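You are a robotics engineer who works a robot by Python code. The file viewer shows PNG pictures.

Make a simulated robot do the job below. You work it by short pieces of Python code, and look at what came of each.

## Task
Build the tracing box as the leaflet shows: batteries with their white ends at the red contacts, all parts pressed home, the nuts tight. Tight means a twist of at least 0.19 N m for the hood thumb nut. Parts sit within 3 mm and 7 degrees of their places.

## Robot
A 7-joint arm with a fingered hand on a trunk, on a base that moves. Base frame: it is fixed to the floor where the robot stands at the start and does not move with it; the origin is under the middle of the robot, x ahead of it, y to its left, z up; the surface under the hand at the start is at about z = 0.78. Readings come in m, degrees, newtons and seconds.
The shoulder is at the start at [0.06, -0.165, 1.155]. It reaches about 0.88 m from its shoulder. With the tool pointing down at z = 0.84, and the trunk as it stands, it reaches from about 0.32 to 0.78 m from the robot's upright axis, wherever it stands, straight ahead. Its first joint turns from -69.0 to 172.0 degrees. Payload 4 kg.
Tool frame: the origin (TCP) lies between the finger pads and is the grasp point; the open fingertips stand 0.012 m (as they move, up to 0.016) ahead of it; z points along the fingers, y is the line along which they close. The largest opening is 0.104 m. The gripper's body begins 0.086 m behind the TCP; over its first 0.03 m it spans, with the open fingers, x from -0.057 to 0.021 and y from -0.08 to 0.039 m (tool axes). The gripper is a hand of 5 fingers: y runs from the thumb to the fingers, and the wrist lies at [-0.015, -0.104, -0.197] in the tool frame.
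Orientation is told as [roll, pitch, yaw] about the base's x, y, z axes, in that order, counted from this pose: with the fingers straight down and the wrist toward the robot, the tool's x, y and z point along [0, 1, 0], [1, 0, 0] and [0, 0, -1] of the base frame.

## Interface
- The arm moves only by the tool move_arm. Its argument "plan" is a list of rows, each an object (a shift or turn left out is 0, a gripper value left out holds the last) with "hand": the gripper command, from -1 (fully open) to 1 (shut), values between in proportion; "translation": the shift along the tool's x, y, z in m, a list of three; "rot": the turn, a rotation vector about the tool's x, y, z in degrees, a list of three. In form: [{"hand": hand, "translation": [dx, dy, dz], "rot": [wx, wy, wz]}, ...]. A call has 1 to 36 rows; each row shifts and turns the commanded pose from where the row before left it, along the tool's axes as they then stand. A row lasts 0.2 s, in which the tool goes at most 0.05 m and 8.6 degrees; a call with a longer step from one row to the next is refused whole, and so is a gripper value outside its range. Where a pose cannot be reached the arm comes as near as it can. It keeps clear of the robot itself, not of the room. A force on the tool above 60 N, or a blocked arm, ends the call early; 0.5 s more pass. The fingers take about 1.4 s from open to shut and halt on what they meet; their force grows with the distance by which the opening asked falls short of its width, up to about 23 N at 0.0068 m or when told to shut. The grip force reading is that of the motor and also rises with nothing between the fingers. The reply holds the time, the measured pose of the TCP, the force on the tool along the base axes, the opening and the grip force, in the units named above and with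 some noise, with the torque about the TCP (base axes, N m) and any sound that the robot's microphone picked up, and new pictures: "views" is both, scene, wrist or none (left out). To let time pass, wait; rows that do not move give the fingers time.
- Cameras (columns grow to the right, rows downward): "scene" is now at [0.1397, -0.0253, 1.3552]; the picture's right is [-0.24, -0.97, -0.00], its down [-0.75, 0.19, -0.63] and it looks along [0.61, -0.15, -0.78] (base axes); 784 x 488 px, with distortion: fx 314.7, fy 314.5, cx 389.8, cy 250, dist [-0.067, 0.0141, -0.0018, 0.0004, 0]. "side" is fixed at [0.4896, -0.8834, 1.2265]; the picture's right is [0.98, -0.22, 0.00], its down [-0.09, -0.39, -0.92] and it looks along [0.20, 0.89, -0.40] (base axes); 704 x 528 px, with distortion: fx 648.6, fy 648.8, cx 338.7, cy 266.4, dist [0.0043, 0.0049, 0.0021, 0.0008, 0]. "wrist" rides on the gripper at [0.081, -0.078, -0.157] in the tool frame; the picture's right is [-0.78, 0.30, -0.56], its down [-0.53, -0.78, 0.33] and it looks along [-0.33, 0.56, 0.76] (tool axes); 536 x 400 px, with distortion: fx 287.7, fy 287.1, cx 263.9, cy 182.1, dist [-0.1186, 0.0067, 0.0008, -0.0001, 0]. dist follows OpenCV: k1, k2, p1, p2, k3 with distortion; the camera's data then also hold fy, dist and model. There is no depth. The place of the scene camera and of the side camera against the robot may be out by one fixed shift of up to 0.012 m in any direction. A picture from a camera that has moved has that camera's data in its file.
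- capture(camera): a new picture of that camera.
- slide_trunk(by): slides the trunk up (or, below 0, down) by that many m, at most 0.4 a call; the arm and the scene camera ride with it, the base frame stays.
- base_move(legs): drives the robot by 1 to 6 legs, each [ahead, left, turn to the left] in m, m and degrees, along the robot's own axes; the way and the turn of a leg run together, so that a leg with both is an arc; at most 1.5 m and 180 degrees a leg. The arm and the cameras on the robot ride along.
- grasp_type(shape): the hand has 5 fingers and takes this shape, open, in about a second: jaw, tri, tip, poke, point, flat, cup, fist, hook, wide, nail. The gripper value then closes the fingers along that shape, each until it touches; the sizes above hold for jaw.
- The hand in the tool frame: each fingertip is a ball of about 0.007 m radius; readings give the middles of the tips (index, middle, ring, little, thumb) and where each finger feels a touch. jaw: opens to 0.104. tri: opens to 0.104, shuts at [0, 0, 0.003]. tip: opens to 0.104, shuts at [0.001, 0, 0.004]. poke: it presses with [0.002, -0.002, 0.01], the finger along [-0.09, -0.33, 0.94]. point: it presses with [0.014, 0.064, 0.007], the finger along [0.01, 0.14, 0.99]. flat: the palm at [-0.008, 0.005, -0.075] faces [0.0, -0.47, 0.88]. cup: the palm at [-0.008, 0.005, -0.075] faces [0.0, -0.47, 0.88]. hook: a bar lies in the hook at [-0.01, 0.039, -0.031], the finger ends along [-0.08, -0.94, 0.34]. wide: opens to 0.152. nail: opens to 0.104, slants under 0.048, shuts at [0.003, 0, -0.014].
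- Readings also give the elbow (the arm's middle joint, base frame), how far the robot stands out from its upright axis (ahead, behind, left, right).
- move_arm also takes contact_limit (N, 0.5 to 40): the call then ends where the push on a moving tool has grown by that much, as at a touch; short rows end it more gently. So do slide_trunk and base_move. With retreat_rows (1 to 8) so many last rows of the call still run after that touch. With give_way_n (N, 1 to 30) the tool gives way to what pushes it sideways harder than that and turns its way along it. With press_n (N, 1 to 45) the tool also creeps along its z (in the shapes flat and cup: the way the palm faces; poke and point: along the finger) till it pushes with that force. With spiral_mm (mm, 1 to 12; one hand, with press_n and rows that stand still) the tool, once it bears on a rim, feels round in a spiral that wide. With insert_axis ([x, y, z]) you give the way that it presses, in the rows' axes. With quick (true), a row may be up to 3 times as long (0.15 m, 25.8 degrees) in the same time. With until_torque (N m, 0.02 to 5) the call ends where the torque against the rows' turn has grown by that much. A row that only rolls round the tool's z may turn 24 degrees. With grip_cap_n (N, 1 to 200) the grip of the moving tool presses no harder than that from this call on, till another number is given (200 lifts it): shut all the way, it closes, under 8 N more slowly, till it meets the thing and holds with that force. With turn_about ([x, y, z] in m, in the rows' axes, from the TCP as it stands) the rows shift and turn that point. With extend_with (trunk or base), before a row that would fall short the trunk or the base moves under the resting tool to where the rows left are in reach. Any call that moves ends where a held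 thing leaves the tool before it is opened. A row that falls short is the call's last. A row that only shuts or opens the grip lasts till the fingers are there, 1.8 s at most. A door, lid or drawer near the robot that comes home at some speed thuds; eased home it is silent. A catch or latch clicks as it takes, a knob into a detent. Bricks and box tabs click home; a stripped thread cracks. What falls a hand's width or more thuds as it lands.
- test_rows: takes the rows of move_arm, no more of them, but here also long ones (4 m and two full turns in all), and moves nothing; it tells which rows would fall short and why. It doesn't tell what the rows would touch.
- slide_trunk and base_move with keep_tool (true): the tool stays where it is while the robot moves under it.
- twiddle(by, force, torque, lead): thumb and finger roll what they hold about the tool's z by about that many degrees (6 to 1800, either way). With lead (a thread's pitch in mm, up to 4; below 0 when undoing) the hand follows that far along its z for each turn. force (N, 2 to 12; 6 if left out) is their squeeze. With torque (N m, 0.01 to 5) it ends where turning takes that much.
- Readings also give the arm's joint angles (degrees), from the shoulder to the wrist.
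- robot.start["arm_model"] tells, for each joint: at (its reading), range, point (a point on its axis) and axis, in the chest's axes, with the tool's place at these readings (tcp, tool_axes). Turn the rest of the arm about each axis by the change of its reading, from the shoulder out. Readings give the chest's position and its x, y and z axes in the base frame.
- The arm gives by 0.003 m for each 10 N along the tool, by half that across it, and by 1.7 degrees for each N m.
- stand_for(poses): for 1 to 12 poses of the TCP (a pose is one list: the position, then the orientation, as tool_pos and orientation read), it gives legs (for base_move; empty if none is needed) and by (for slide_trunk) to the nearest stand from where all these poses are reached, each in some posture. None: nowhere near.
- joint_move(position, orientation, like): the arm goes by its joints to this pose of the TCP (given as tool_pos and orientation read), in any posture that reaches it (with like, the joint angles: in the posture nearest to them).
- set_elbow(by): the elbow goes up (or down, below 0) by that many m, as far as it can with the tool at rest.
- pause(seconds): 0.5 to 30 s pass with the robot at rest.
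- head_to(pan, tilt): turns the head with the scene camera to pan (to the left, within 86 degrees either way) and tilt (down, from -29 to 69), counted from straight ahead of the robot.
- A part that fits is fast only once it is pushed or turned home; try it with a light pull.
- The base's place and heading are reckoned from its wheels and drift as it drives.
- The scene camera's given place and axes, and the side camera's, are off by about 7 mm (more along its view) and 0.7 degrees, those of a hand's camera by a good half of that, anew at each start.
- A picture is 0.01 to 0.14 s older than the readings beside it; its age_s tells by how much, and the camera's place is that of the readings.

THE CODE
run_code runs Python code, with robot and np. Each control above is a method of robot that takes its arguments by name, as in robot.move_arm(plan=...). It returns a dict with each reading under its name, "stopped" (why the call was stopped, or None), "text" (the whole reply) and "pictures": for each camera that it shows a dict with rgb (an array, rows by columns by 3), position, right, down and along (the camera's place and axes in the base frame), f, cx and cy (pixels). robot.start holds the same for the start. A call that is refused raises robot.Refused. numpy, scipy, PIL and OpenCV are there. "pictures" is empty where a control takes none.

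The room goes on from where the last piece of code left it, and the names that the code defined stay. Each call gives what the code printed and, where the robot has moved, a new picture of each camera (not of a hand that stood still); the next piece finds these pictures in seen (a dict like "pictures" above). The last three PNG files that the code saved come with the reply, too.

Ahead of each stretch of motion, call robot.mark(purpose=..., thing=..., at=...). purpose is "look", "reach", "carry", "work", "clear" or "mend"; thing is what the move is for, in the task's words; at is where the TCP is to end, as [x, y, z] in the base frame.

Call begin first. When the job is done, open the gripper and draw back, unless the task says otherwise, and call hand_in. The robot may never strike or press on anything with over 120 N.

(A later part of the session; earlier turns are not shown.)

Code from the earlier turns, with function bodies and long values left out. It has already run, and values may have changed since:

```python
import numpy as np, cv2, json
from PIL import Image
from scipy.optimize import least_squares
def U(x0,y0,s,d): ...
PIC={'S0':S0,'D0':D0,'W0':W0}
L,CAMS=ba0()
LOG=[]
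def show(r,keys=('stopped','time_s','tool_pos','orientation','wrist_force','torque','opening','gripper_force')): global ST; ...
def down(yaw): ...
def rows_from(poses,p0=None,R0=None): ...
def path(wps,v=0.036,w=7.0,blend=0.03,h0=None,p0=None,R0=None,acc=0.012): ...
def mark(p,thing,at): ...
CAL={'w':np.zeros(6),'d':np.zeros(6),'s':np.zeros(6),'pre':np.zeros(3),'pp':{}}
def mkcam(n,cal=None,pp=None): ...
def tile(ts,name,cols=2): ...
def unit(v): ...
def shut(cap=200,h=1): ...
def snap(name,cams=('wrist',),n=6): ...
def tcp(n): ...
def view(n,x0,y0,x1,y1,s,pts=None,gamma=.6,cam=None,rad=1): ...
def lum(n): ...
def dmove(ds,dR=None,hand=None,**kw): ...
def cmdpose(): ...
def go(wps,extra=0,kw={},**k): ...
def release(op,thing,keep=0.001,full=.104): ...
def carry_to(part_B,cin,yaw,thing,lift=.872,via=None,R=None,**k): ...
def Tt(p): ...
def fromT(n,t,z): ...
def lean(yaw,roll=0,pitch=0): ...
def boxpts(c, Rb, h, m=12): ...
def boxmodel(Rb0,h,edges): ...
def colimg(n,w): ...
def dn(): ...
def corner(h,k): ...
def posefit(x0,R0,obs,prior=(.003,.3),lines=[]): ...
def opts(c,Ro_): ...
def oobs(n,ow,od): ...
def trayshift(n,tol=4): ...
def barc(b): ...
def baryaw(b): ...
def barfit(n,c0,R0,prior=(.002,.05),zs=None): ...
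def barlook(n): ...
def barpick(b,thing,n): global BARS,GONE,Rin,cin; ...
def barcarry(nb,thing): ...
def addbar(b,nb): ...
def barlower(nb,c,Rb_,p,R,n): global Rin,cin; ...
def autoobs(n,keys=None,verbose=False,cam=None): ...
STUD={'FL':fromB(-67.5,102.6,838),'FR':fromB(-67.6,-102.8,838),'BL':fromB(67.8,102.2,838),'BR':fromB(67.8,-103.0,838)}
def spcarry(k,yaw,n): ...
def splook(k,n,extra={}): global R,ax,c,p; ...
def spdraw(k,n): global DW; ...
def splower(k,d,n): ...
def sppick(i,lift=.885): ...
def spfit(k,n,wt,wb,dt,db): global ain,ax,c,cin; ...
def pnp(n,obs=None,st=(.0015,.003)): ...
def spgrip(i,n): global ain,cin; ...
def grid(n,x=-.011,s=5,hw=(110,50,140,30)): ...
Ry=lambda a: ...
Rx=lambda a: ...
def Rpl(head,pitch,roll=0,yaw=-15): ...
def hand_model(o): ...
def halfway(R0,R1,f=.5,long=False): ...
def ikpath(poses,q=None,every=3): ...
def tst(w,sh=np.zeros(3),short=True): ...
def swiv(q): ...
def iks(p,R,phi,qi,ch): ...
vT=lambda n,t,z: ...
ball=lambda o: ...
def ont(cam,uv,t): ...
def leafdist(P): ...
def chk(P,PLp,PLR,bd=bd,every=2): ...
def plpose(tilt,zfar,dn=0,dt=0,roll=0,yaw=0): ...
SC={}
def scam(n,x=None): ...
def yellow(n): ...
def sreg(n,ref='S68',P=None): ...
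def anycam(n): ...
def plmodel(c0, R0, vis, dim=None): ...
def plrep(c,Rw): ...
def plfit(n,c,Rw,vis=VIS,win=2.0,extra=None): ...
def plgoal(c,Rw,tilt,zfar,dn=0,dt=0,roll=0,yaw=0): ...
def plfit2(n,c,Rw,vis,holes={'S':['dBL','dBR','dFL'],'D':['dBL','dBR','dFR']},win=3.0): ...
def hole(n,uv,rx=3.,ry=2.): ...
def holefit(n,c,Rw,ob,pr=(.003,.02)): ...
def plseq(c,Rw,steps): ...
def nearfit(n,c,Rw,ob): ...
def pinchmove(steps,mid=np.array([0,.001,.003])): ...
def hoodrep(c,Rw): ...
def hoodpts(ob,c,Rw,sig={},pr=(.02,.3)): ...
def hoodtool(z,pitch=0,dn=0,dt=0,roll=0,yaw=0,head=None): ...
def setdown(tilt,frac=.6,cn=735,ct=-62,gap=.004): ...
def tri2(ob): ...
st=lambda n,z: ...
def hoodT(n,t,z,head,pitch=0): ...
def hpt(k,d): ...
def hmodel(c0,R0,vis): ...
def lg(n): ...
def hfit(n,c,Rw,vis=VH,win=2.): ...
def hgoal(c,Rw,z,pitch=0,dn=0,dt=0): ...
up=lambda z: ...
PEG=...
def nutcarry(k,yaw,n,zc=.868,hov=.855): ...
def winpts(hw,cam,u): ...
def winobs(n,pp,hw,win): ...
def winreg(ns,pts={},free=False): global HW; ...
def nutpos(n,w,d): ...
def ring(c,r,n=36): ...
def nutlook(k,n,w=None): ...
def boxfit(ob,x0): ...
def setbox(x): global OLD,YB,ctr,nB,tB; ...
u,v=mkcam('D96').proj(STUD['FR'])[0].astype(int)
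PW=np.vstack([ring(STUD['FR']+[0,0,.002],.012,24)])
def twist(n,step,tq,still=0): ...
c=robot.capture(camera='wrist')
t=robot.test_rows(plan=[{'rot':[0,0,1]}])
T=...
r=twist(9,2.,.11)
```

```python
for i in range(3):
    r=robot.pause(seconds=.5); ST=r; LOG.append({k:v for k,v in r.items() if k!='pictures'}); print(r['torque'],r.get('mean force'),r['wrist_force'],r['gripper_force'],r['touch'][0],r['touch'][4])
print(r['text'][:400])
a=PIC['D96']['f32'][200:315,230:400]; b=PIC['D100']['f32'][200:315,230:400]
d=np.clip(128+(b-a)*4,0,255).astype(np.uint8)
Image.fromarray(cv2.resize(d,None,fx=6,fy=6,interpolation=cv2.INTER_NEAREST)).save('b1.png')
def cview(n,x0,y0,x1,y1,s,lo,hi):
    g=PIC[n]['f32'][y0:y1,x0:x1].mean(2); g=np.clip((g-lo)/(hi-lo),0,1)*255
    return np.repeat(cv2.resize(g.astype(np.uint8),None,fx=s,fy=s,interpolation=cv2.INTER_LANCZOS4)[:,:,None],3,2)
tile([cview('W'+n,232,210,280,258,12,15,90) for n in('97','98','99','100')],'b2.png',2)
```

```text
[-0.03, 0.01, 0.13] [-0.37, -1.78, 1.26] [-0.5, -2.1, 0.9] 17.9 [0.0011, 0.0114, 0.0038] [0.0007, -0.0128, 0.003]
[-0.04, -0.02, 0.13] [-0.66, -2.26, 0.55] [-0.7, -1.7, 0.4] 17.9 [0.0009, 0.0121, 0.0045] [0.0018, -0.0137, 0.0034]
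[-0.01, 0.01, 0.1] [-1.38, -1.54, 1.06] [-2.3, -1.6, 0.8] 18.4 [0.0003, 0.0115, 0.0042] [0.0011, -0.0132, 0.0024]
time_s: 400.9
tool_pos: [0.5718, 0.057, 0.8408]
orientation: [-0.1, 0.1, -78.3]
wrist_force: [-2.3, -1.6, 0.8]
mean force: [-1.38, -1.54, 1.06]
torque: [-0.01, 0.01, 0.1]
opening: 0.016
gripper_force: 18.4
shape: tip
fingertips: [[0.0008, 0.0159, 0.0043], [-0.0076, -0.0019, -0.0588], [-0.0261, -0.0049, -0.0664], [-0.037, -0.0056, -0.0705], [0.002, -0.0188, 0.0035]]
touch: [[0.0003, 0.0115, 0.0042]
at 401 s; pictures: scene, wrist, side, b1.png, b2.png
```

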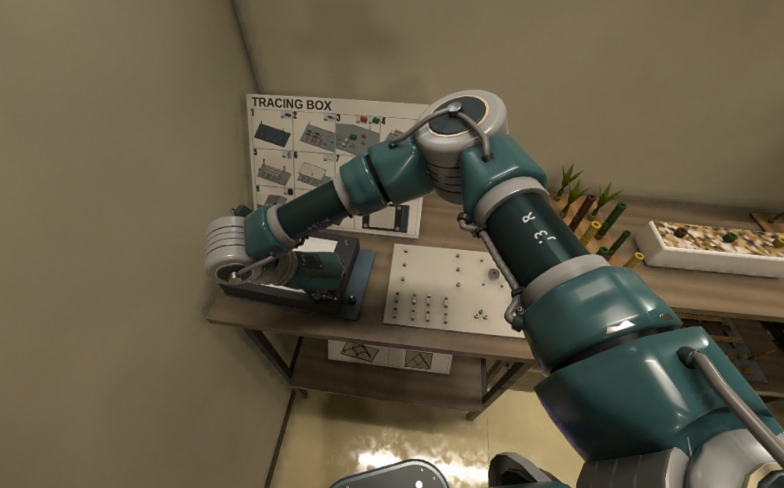

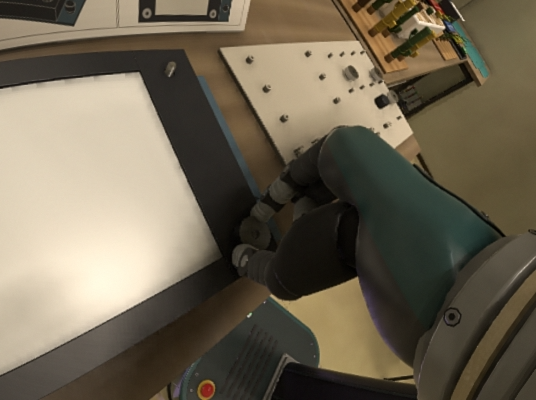

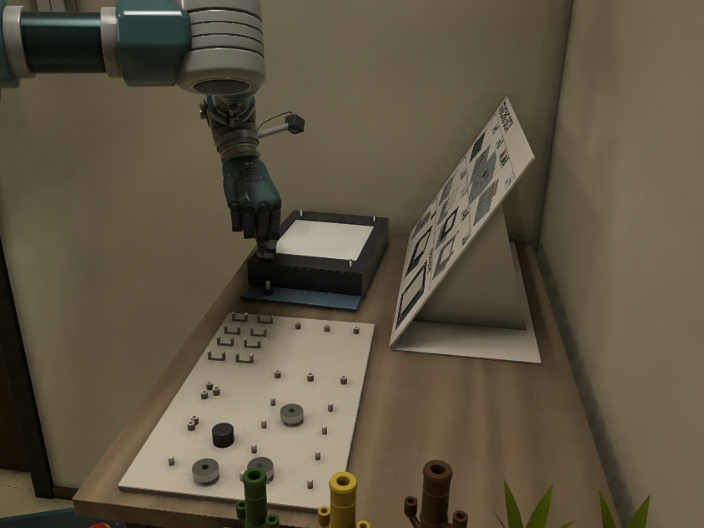

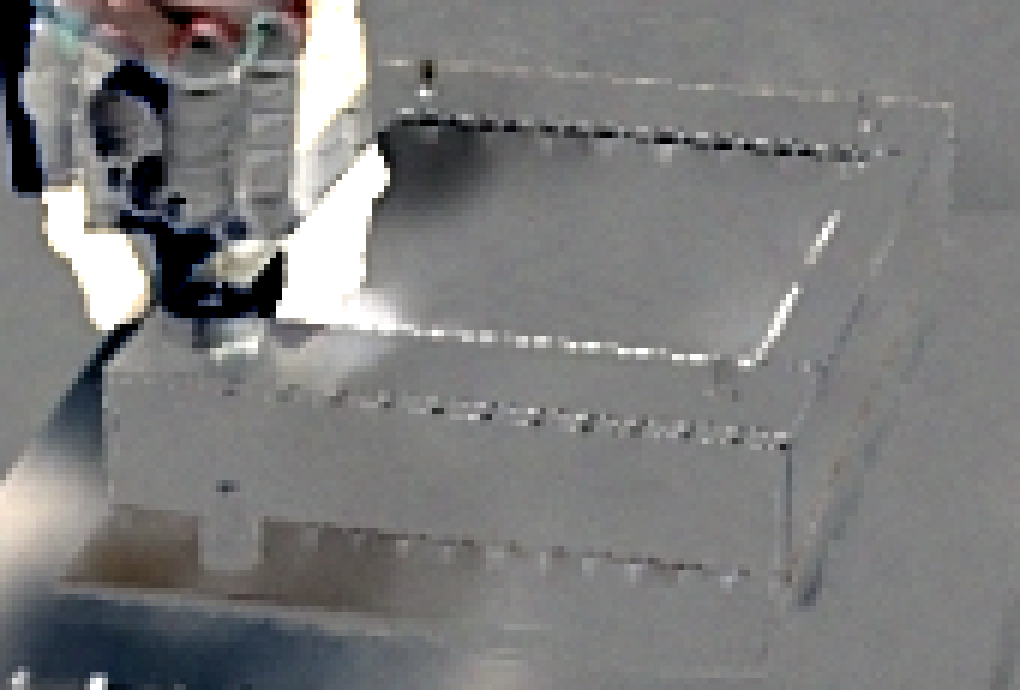

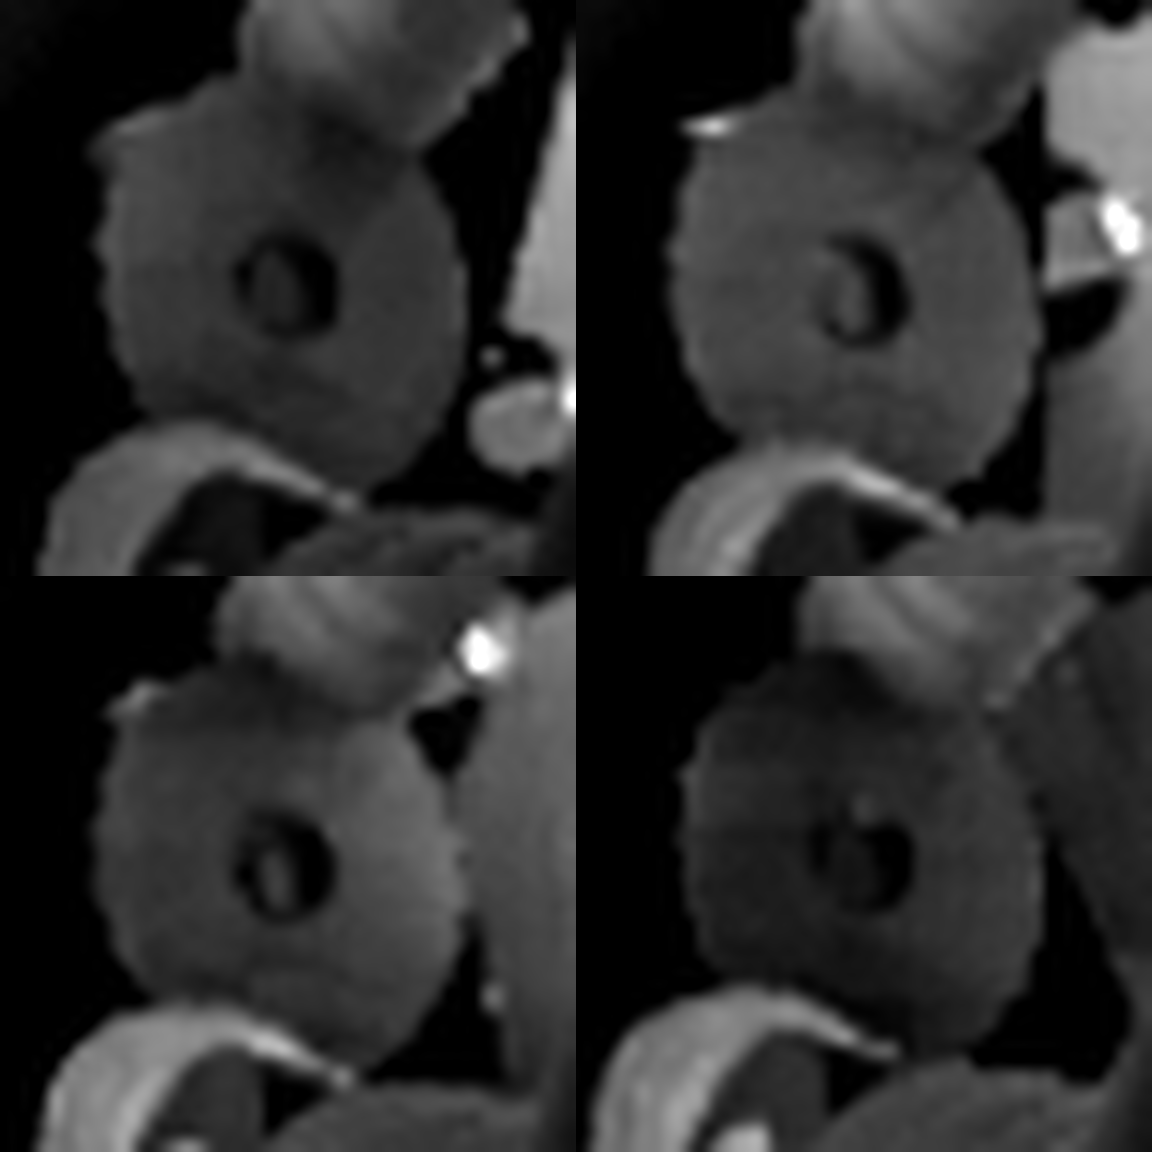

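```python
rows=[{'hand':1}]+[{'rot':[0,0,2.5],'hand':1} for _ in range(8)]
r=show(robot.move_arm(plan=rows,until_torque=.12,grip_cap_n=200)); print('   tips',r['fingertips'][0],r['fingertips'][4])
def tq(n=2):
    global ST
    o=[]
    for i in range(n):
        r=robot.pause(seconds=.5); ST=r; LOG.append({k:v for k,v in r.items() if k!='pictures'}); o.append(r['torque'][2]); print('   ',r['torque'],r.get('mean force'),r['gripper_force'])
    return o
tq(2)
snap('101',('wrist','side'))
tile([view('W101',200,170,320,290,6),view('D101',u-35,v-35,u+35,v+25,11,pts=PW)],'b1.png')
```

```text
stopped=stopped in row 5: the torque grew by the amount asked; the commanded pose is now the measured one | time_s=402.6 | tool_pos=[0.5729, 0.0583, 0.8408] | orientation=[0.0, 0.0, -86.6] | wrist_force=[1.1, -2.5, 0.5] | torque=[-0.05, -0.01, 0.22] | opening=0.0151 | gripper_force=23.2
    touch : [[0.0, 0.0127, 0.0042], None, None, None, [0.0004, -0.0143, 0.0028]]
    joints allow a turn about the tool's z of : [190.0, -150.0]
    stopped in row 5 : the torque grew by the amount asked; the commanded pose is now the measured one
   tips [-0.0003, 0.0163, 0.0039] [-0.0007, -0.0173, 0.0028]
    [-0.03, 0.02, 0.21] [0.39, -2.11, 1.14] 23.1
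    [-0.03, -0.03, 0.22] [0.44, -2.2, 0.91] 23.0
at 404 s; pictures: scene, wrist, side, b1.png
```

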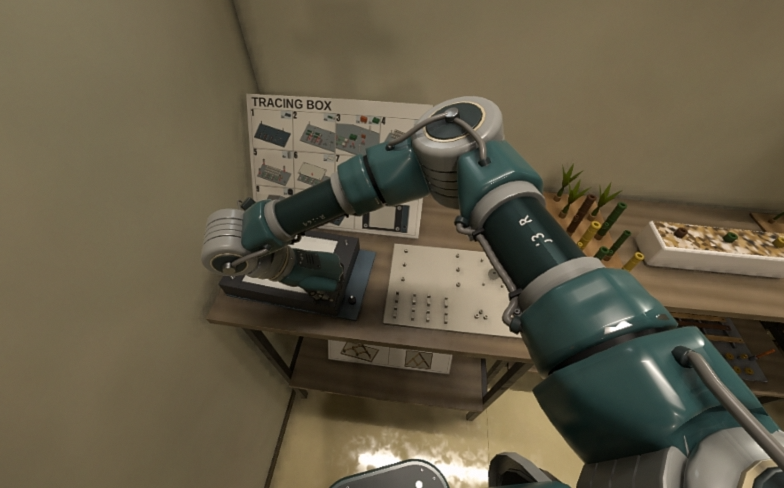

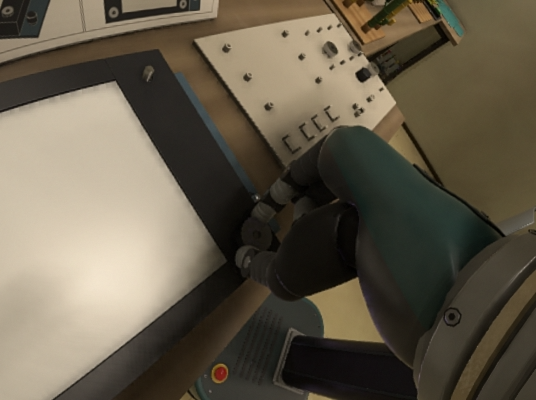

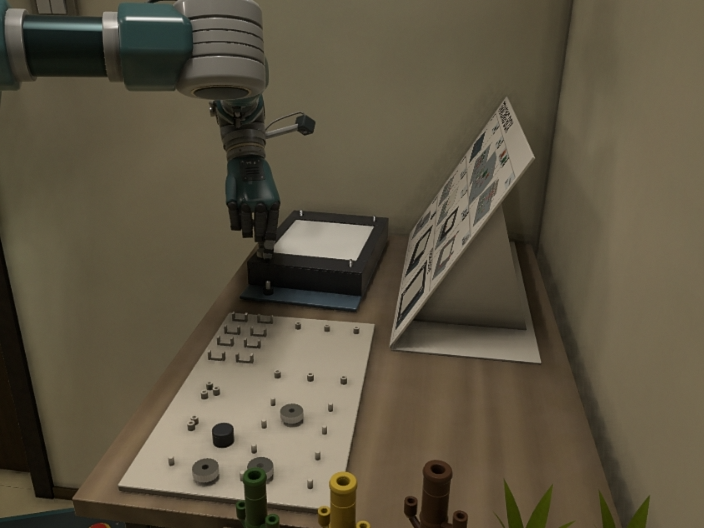

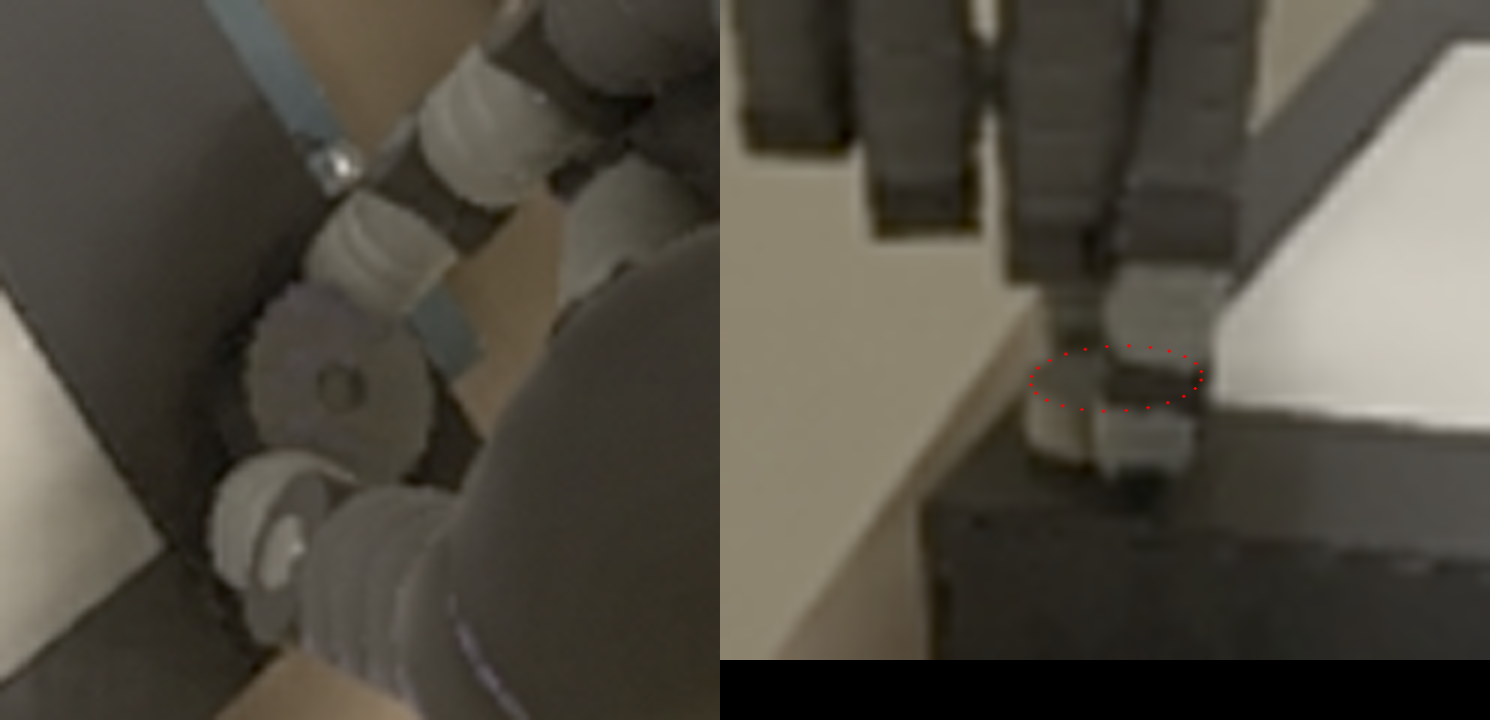

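```python
r=twist(3,1.5,.07); tq(2)
snap('102',('wrist','side'))
def dif(n0,n1,x0=230,y0=200,x1=400,y1=315,s=4):
    a=PIC[n0]['f32'][y0:y1,x0:x1]; b=PIC[n1]['f32'][y0:y1,x0:x1]
    return cv2.resize(np.clip(128+(b-a)*4,0,255).astype(np.uint8),None,fx=s,fy=s,interpolation=cv2.INTER_NEAREST)
tile([dif('D100','D101'),dif('D101','D102')],'b1.png')
```

```text
stopped=None | time_s=404.6 | tool_pos=[0.5727, 0.0581, 0.8409] | orientation=[-0.2, -0.1, -90.8] | wrist_force=[1.1, 0.2, 0.1] | torque=[-0.07, -0.06, 0.23] | opening=0.0155 | gripper_force=22.4
    touch : [[0.0005, 0.0125, 0.004], None, None, None, [0.0002, -0.0135, 0.0028]]
    joints allow a turn about the tool's z of : [190.0, -160.0]
   tips [-0.0005, 0.0146, 0.0039] [-0.001, -0.0186, 0.0026]
    [-0.06, -0.02, 0.23] [0.11, -0.28, 0.2] 22.8
    [-0.02, 0.0, 0.25] [-0.14, -0.31, 0.07] 22.7
at 406 s; pictures: scene, wrist, side, b1.png
```

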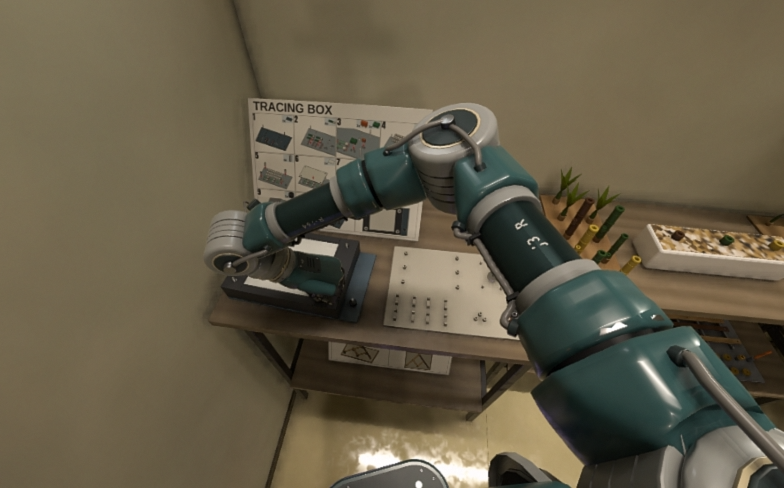

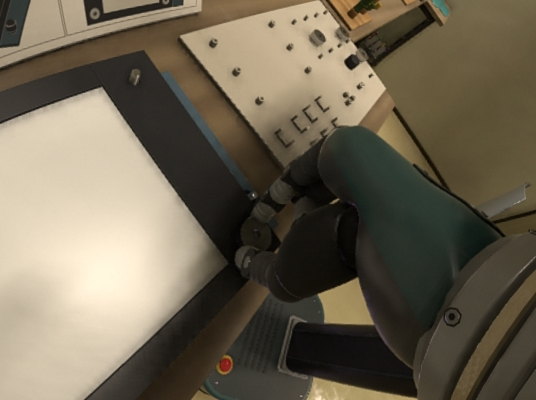

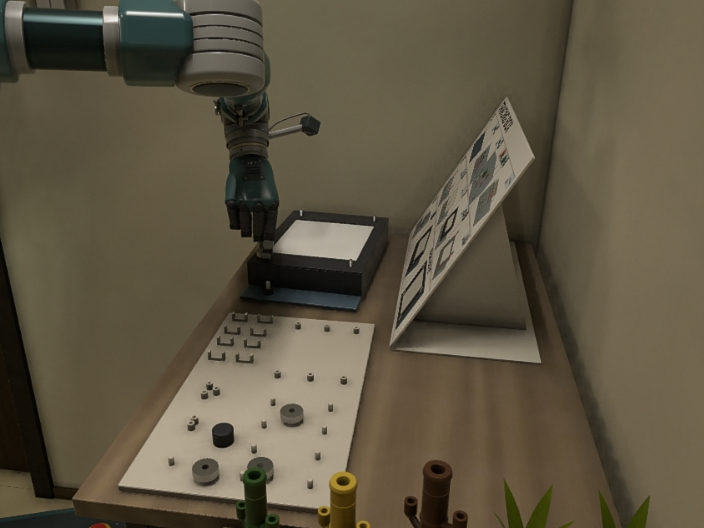

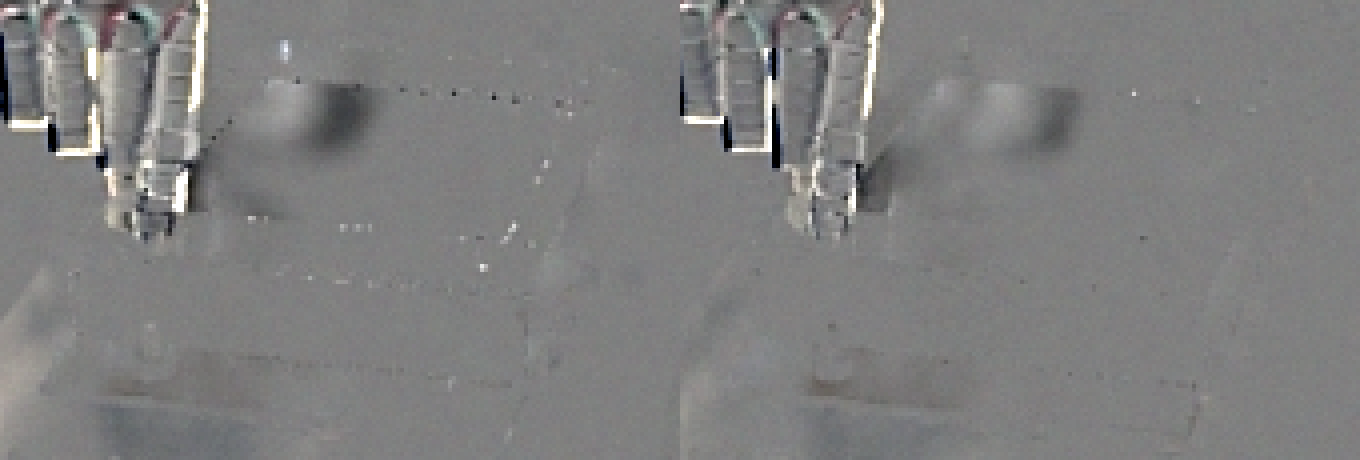

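```python
NUT={'n2':fromT(629.9,-81.4,801),'n3':fromT(567.6,-180.2,801),'n4':fromT(618.5,-170.1,801),'knob':fromT(568,-127,803.9)}
print(NUT, STUD)
release(.032,'thumb nut')
def tonut(k,yaw,n,thing='thumb nut',hov=.022,op=.031,via=None):
    pc,Rc,_=cmdpose(); Rb=down(yaw); tg=NUT[k]+[0,0,hov]; mark('reach',thing,NUT[k])
    d=tg-pc; d[2]=0; u=unit(d)
    w=[(pc+[0,0,.024],Rc),(np.r_[(pc+u*.07)[:2],.875],halfway(Rc,Rb,.15))]
    if via is not None: w+=via(pc,Rc,tg,Rb)
    w+=[(np.r_[(tg-u*.03)[:2],tg[2]+.02],Rb),(tg,Rb)]
    go(w,extra=1,blend=.025,acc=.01)
    snap(n,('wrist','side'))
tonut('n2',-23,'103')
PW=np.vstack([ring(NUT['n2'],.012,24)]+[L[k] for k in L if k[0]=='u']+[PEG[k] for k in PEG])
Image.fromarray(view('W103',100,80,400,380,4,pts=PW)).save('b1.png')
```

```text
{'n2': array([ 0.5589, -0.3017,  0.801 ]), 'n3': array([ 0.4653, -0.3716,  0.801 ]), 'n4': array([ 0.5165, -0.3805,  0.801 ]), 'knob': array([ 0.4848, -0.3221,  0.8039])} {'FL': array([0.6594, 0.2432, 0.838 ]), 'FR': array([0.5723, 0.0572, 0.838 ]), 'BL': array([0.7818, 0.1855, 0.838 ]), 'BR': array([ 0.6949, -0.0003,  0.838 ])}
stopped=None | time_s=407.1 | tool_pos=[0.5719, 0.0578, 0.8411] | orientation=[-0.1, 0.2, -91.2] | wrist_force=[1.0, -0.1, 0.2] | torque=[0.02, -0.01, -0.01] | opening=0.0348 | gripper_force=0.2
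    mean force : [0.29, -0.44, -0.49]
    joints allow a turn about the tool's z of : [190.0, -160.0]
    B [ -68.21 -102.4   841.1 ] q [88.8, 3.2, -111.6, 87.7, -92.9, 105.1, -3.9] elbow [0.5085, -0.132, 1.1592]
    tips [0.0, 0.0242, 0.0046] [0.0, -0.0236, 0.0036]
stopped=None | time_s=411.0 | tool_pos=[0.5573, -0.3013, 0.8245] | orientation=[0.0, 0.3, -23.0] | wrist_force=[0.5, -0.2, 0.2] | torque=[-0.02, 0.01, 0.0] | opening=0.0348 | gripper_force=0.2
    joints allow a turn about the tool's z of : [300.0, -40.0]
    B [  70.65 -433.89  824.5 ] q [95.1, 81.3, -123.5, 123.4, -147.0, 58.4, -92.0] elbow [0.2403, -0.4616, 1.16]
Traceback (most recent call last):
  File "code164", line 13, in <module>
    PW=np.vstack([ring(NUT['n2'],.012,24)]+[L[k] for k in L if k[0]=='u']+[PEG[k] for k in PEG])
                                                                           ~~~^^^
TypeError: only integer scalar arrays can be converted to a scalar index
at 411 s; pictures: scene, wrist, side
```

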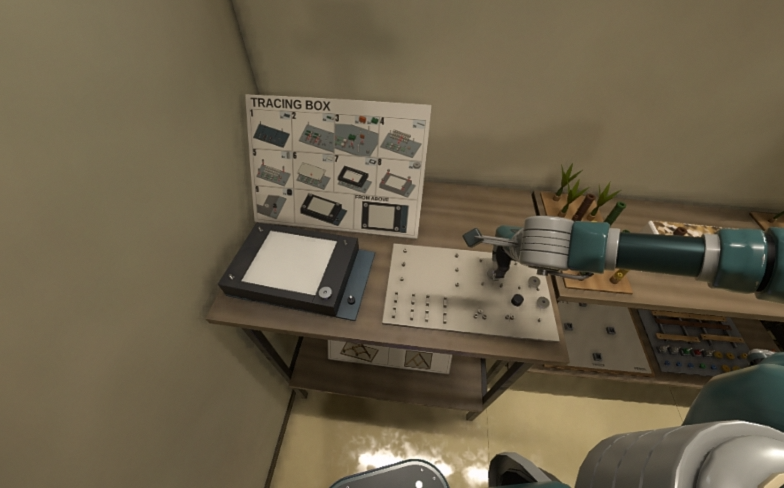

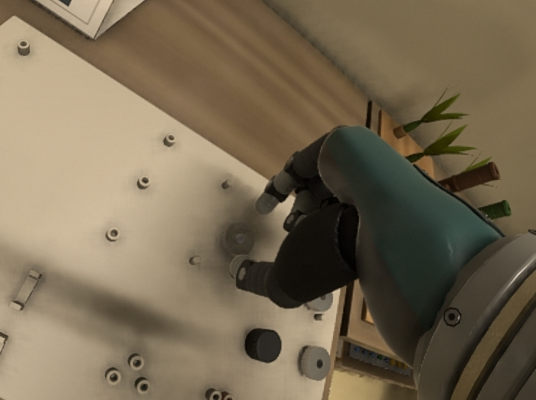

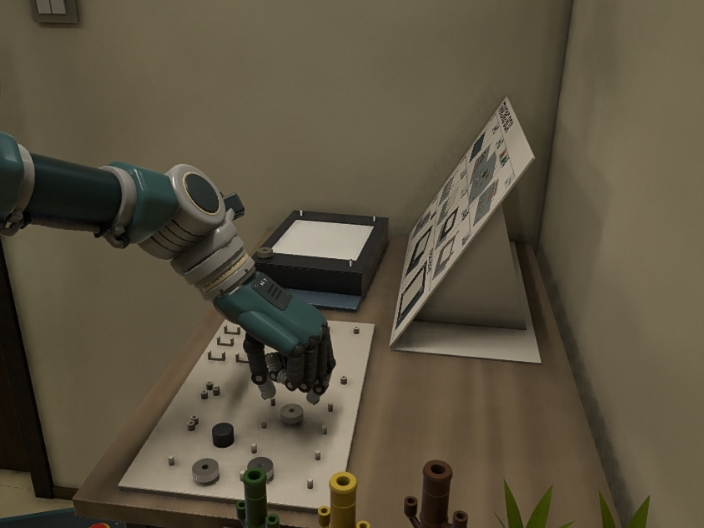

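```python
PEGA=np.array(PEG); print(PEGA.shape)
UK=[k for k in L if k[0]=='u']
PW=np.vstack([ring(NUT['n2'],.012,24),NUT['n2']]+[L[k] for k in UK]+[PEGA])
Image.fromarray(view('W103',90,120,350,400,4,pts=PW)).save('b1.png')
print({k:mkcam('W103').proj(L[k])[0].round(1).tolist() for k in UK})
```

```text
(9, 3)
{'u1': [170.3, 136.8], 'u2': [144.0, 179.0], 'u3': [113.3, 230.7], 'u4': [135.5, 361.3], 'u5': [112.1, 376.0], 'u6': [142.4, 385.0], 'u7': [215.4, 395.3], 'u8': [227.5, 398.7]}
at 411 s; pictures: b1.png
```

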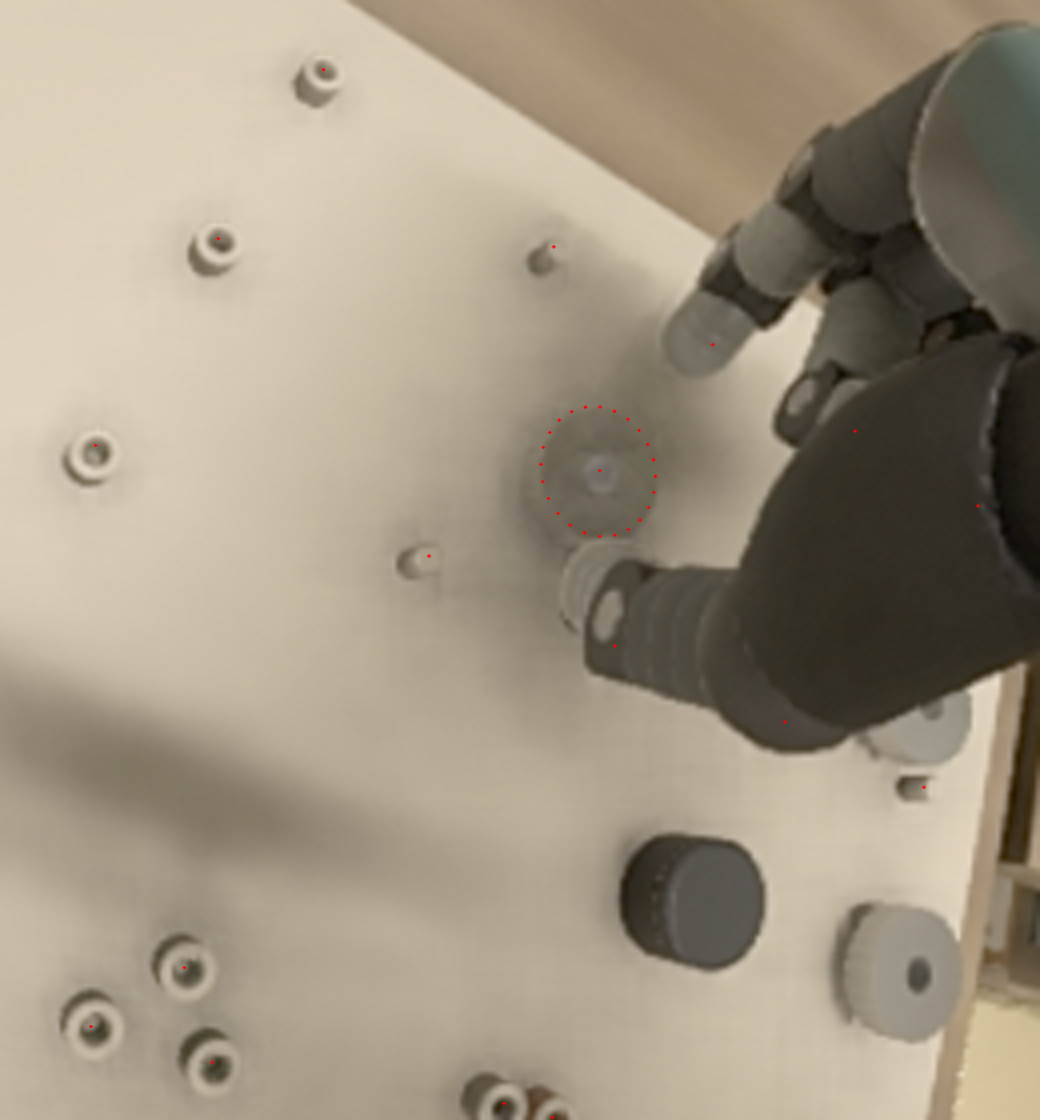

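```python
def trayreg(n,ks):
    c=mkcam(n); ex={k:hole(n,c.proj(L[k])[0],2.8,2.8) for k in ks}
    pp,e=pnp(n,ex); CAL['pp'][n]=pp; print('pp',(pp*1e3).round(1),e,{k:(mkcam(n).proj(L[k])[0]-ex[k]).round(1).tolist() for k in ks}); p,R=tcp(n); print('tcp T',Tt(p))
trayreg('W103',['u1','u2','u3','u4','u5','u6'])
def backz(n,uv,z):
    c=mkcam(n); o=least_squares(lambda x:c.proj(np.r_[x,z])[0]-uv,tcp(n)[0][:2],x_scale=.001); return np.r_[o.x,z]
X=backz('W103',U(90,120,4,{'a':(601,475)})['a'],.801); print(Tt(X))
Image.fromarray(view('W103',210,210,270,270,14,pts=np.vstack([ring(X,.012,24),X]))).save('b1.png')
```

```text
pp [ 0.6  0.9  0.3  0.1  0.1 -4.6] 0.10691218833549954 {'u1': [0.2, 0.3], 'u2': [0.1, -0.3], 'u3': [-0.6, 0.0], 'u4': [-0.1, 0.1], 'u5': [-0.1, -0.1], 'u6': [0.9, -0.1]}
tcp T [628.48 -80.57 824.78]
[629.52 -81.15 801.  ]
at 411 s; pictures: b1.png
```

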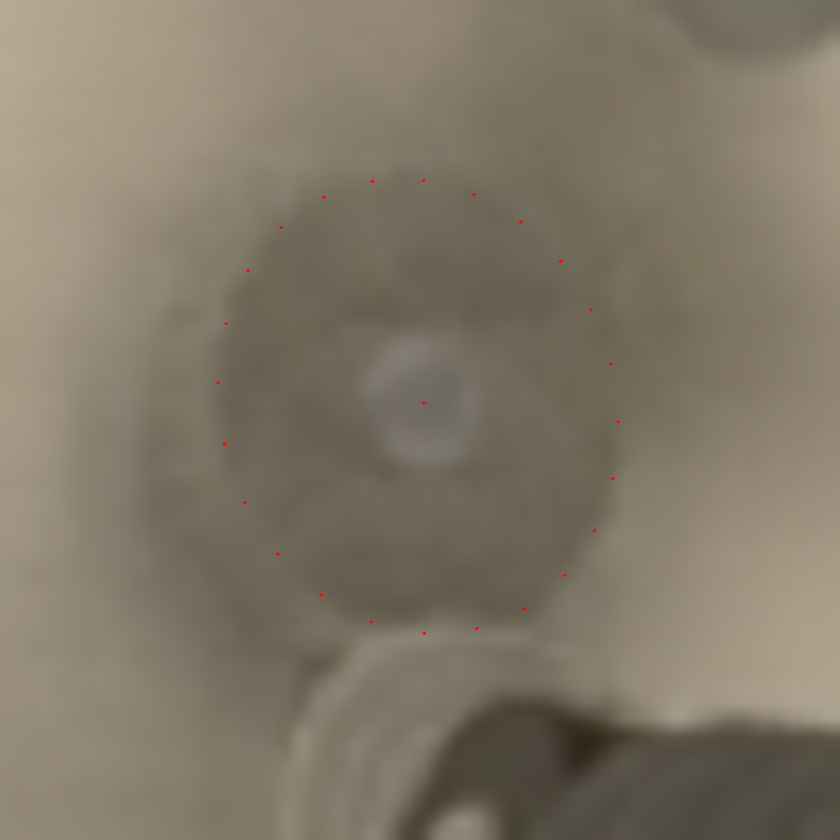

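```python
def pick(n,X,dz=.0003,cap=7.5,thing='thumb nut'):
    p,R=tcp(n); d=X+[0,0,dz]-p; mark('reach',thing,X)
    dmove([d*[.6,.6,.3],d*[.4,.4,.35],d*[0,0,.25],d*[0,0,.1]],contact_limit=3)
    if ST['stopped']: return False
    shut(cap); return True
pick('W103',X)
pc,Rc,_=cmdpose()
for k in('BL','FL'):
    for yaw in(10,25,35,45,55,65):
        tg=np.r_[STUD[k][:2],.868]
        rows=rows_from(path([(pc+[0,0,.07],Rc),(tg,down(yaw)),(tg-[0,0,.028],down(yaw))],p0=pc,R0=Rc),pc,Rc)
        print(k,yaw,len(rows),robot.test_rows(plan=rows[:36])['text'][:160].replace('\n',' '))
```

```text
stopped=None | time_s=412.5 | tool_pos=[0.56, -0.3023, 0.8009] | orientation=[0.0, 0.3, -23.0] | wrist_force=[-0.7, 0.0, 0.7] | torque=[-0.03, -0.02, 0.0] | opening=0.0348 | gripper_force=0.0
    joints allow a turn about the tool's z of : [300.0, -40.0]
    B [  73.52 -433.65  800.9 ] tips [0.0, 0.0242, 0.0046] [0.0, -0.0236, 0.0036]
stopped=None | time_s=414.0 | tool_pos=[0.5599, -0.3024, 0.801] | orientation=[0.0, 0.3, -23.0] | wrist_force=[-0.1, 1.3, 0.2] | torque=[0.02, -0.06, 0.0] | opening=0.0226 | gripper_force=7.4
    mean force : [-0.18, 0.07, 0.0]
    touch : [[0.001, 0.0135, 0.0042], None, None, None, [0.0008, -0.0109, 0.0032]]
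    joints allow a turn about the tool's z of : [300.0, -40.0]
   tips [0.0014, 0.018, 0.0042] [-0.0008, -0.0157, 0.0015]
BL 10 21 every row is in reach fingertips at the last pose, as now bent (base frame): [[0.798, 0.19, 0.836], [0.779, 0.178, 0.893], [0.778, 0.16, 0.9], [0.78, 0.15, 0.90
BL 25 21 every row is in reach fingertips at the last pose, as now bent (base frame): [[0.796, 0.195, 0.836], [0.781, 0.178, 0.893], [0.785, 0.161, 0.9], [0.789, 0.151, 
BL 35 21 every row is in reach fingertips at the last pose, as now bent (base frame): [[0.794, 0.198, 0.836], [0.782, 0.178, 0.893], [0.789, 0.162, 0.9], [0.795, 0.153, 
BL 45 21 every row is in reach fingertips at the last pose, as now bent (base frame): [[0.792, 0.2, 0.836], [0.784, 0.179, 0.893], [0.793, 0.164, 0.9], [0.801, 0.156, 0.
BL 55 21 would fall short: row 18, 19 (row 18: joint 7 at its end (1 is at the shoulder); short by 0.028 m and 4.0 degrees; another posture of the arm reaches the last p
BL 65 21 would fall short: row 16, 17, 18, 19 (row 16: joint 7 at its end (1 is at the shoulder); short by 0.006 m and 1.0 degrees; another posture of the arm reaches th
FL 10 22 every row is in reach fingertips at the last pose, as now bent (base frame): [[0.675, 0.248, 0.836], [0.656, 0.235, 0.893], [0.655, 0.218, 0.9], [0.657, 0.207, 
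FL 25 22 every row is in reach fingertips at the last pose, as now bent (base frame): [[0.673, 0.252, 0.836], [0.658, 0.235, 0.893], [0.662, 0.218, 0.9], [0.666, 0.208, 
FL 35 22 every row is in reach fingertips at the last pose, as now bent (base frame): [[0.672, 0.255, 0.836], [0.66, 0.235, 0.893], [0.667, 0.219, 0.9], [0.673, 0.21, 0.
FL 45 22 every row is in reach fingertips at the last pose, as now bent (base frame): [[0.67, 0.257, 0.836], [0.661, 0.236, 0.893], [0.67, 0.221, 0.9], [0.678, 0.213, 0.
FL 55 22 every row is in reach fingertips at the last pose, as now bent (base frame): [[0.667, 0.259, 0.836], [0.663, 0.236, 0.893], [0.674, 0.223, 0.9], [0.683, 0.217, 
FL 65 22 every row is in reach fingertips at the last pose, as now bent (base frame): [[0.665, 0.26, 0.836], [0.664, 0.238, 0.893], [0.678, 0.227, 0.9], [0.688, 0.222, 0
at 414 s; pictures: scene, wrist, side
```

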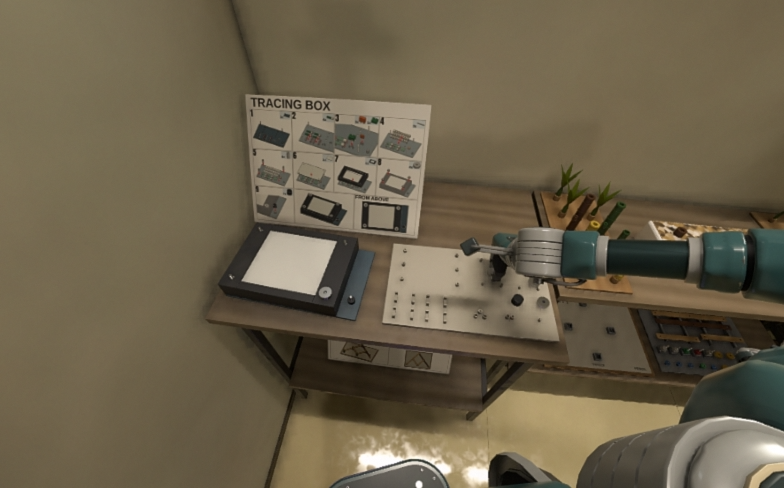

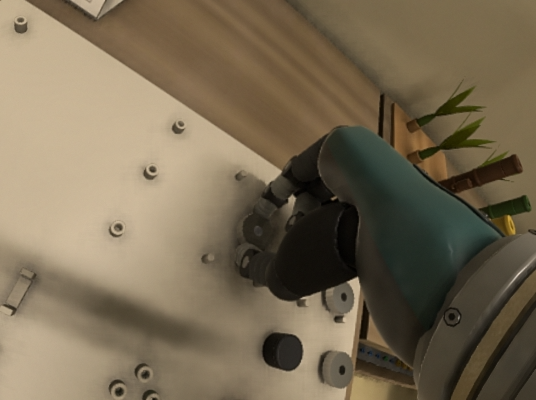

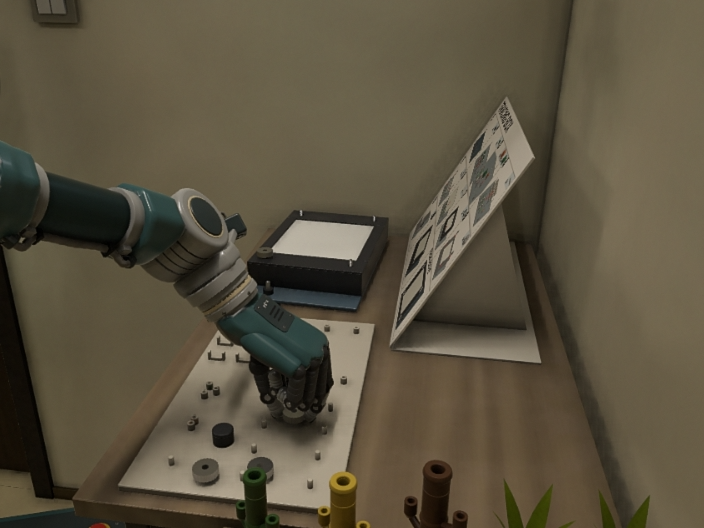

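```python
snap('104',('scene',)); SC['S104']=SC['S88'].copy()
c=anycam('S104')
pts=np.array([fromT(n_,537,z_) for z_ in(782,0) for n_ in range(300,1000,25)]+[fromT(950,537,z_) for z_ in range(0,1300,30)]+list(STUD.values()))
Image.fromarray(view('S104',120,0,440,488,2,pts=pts,cam=c)).save('b1.png')
for k in('BL','FL'):
  for yaw in(45,30,15,5,-5):
    R=down(yaw); H=hand_model(.034); P={a:(np.r_[STUD[k][:2],.841]+R@b[0],b[1]) for a,b in H.items()}
    w={a:537-Tt(b[0])[1]-b[1]*1e3 for a,b in P.items()}; a=min(w,key=w.get)
    l={a_:float(np.ravel(leafdist(b[0][None]))[0])-b[1] for a_,b in P.items()}; a2=min(l,key=l.get)
    print(k,yaw,'wall',a,round(w[a]),'cam',round(w['cam']),'leaf',a2,round(l[a2],3))
```

```text
BL 45 wall iP 25 cam 92 leaf l 0.038
BL 30 wall iP 31 cam 63 leaf l 0.038
BL 15 wall cam 34 cam 34 leaf rD 0.038
BL 5 wall cam 15 cam 15 leaf rD 0.038
BL -5 wall cam -3 cam -3 leaf rD 0.04
FL 45 wall iP 15 cam 82 leaf l 0.155
FL 30 wall iP 21 cam 53 leaf lD 0.154
FL 15 wall cam 24 cam 24 leaf rD 0.155
FL 5 wall cam 5 cam 5 leaf rD 0.156
FL -5 wall cam -13 cam -13 leaf rD 0.158
at 414 s; pictures: b1.png
```

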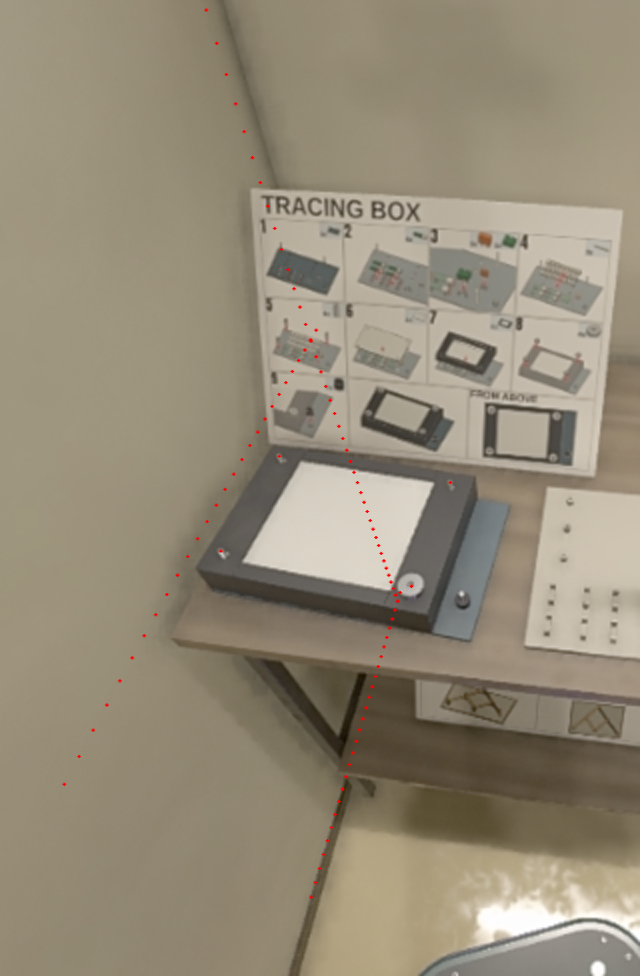

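```python
nutcarry('BL',42,'105')
u,v=nutlook('BL','105')
```

```text
stopped=None | time_s=419.1 | tool_pos=[0.7808, 0.1856, 0.8549] | orientation=[0.0, -0.1, 42.0] | wrist_force=[-0.4, 0.3, -0.1] | torque=[0.01, 0.0, 0.01] | opening=0.0211 | gripper_force=7.6
    touch : [[0.0016, 0.0134, 0.0045], None, None, None, [0.0012, -0.01, 0.0028]]
    joints allow a turn about the tool's z of : [80.0, 0.0]
    B [ 66.9  101.85 854.9 ] q [87.9, 3.5, -106.3, 57.8, -94.3, 38.9, -161.9] elbow [0.5088, -0.1311, 1.1364]
[0.0014, 0.018, 0.0042] [-0.0001, -0.0175, 0.003]
W105 n [11  2 23  0] res [-0.02, 0.01, -0.0, None] pp [-0.9  0.1 -0.2 -0.3  0.5 -1.1] []
tcp [ 66.09 101.56 854.66]
at 419 s; pictures: scene, wrist, side, b1.png
```

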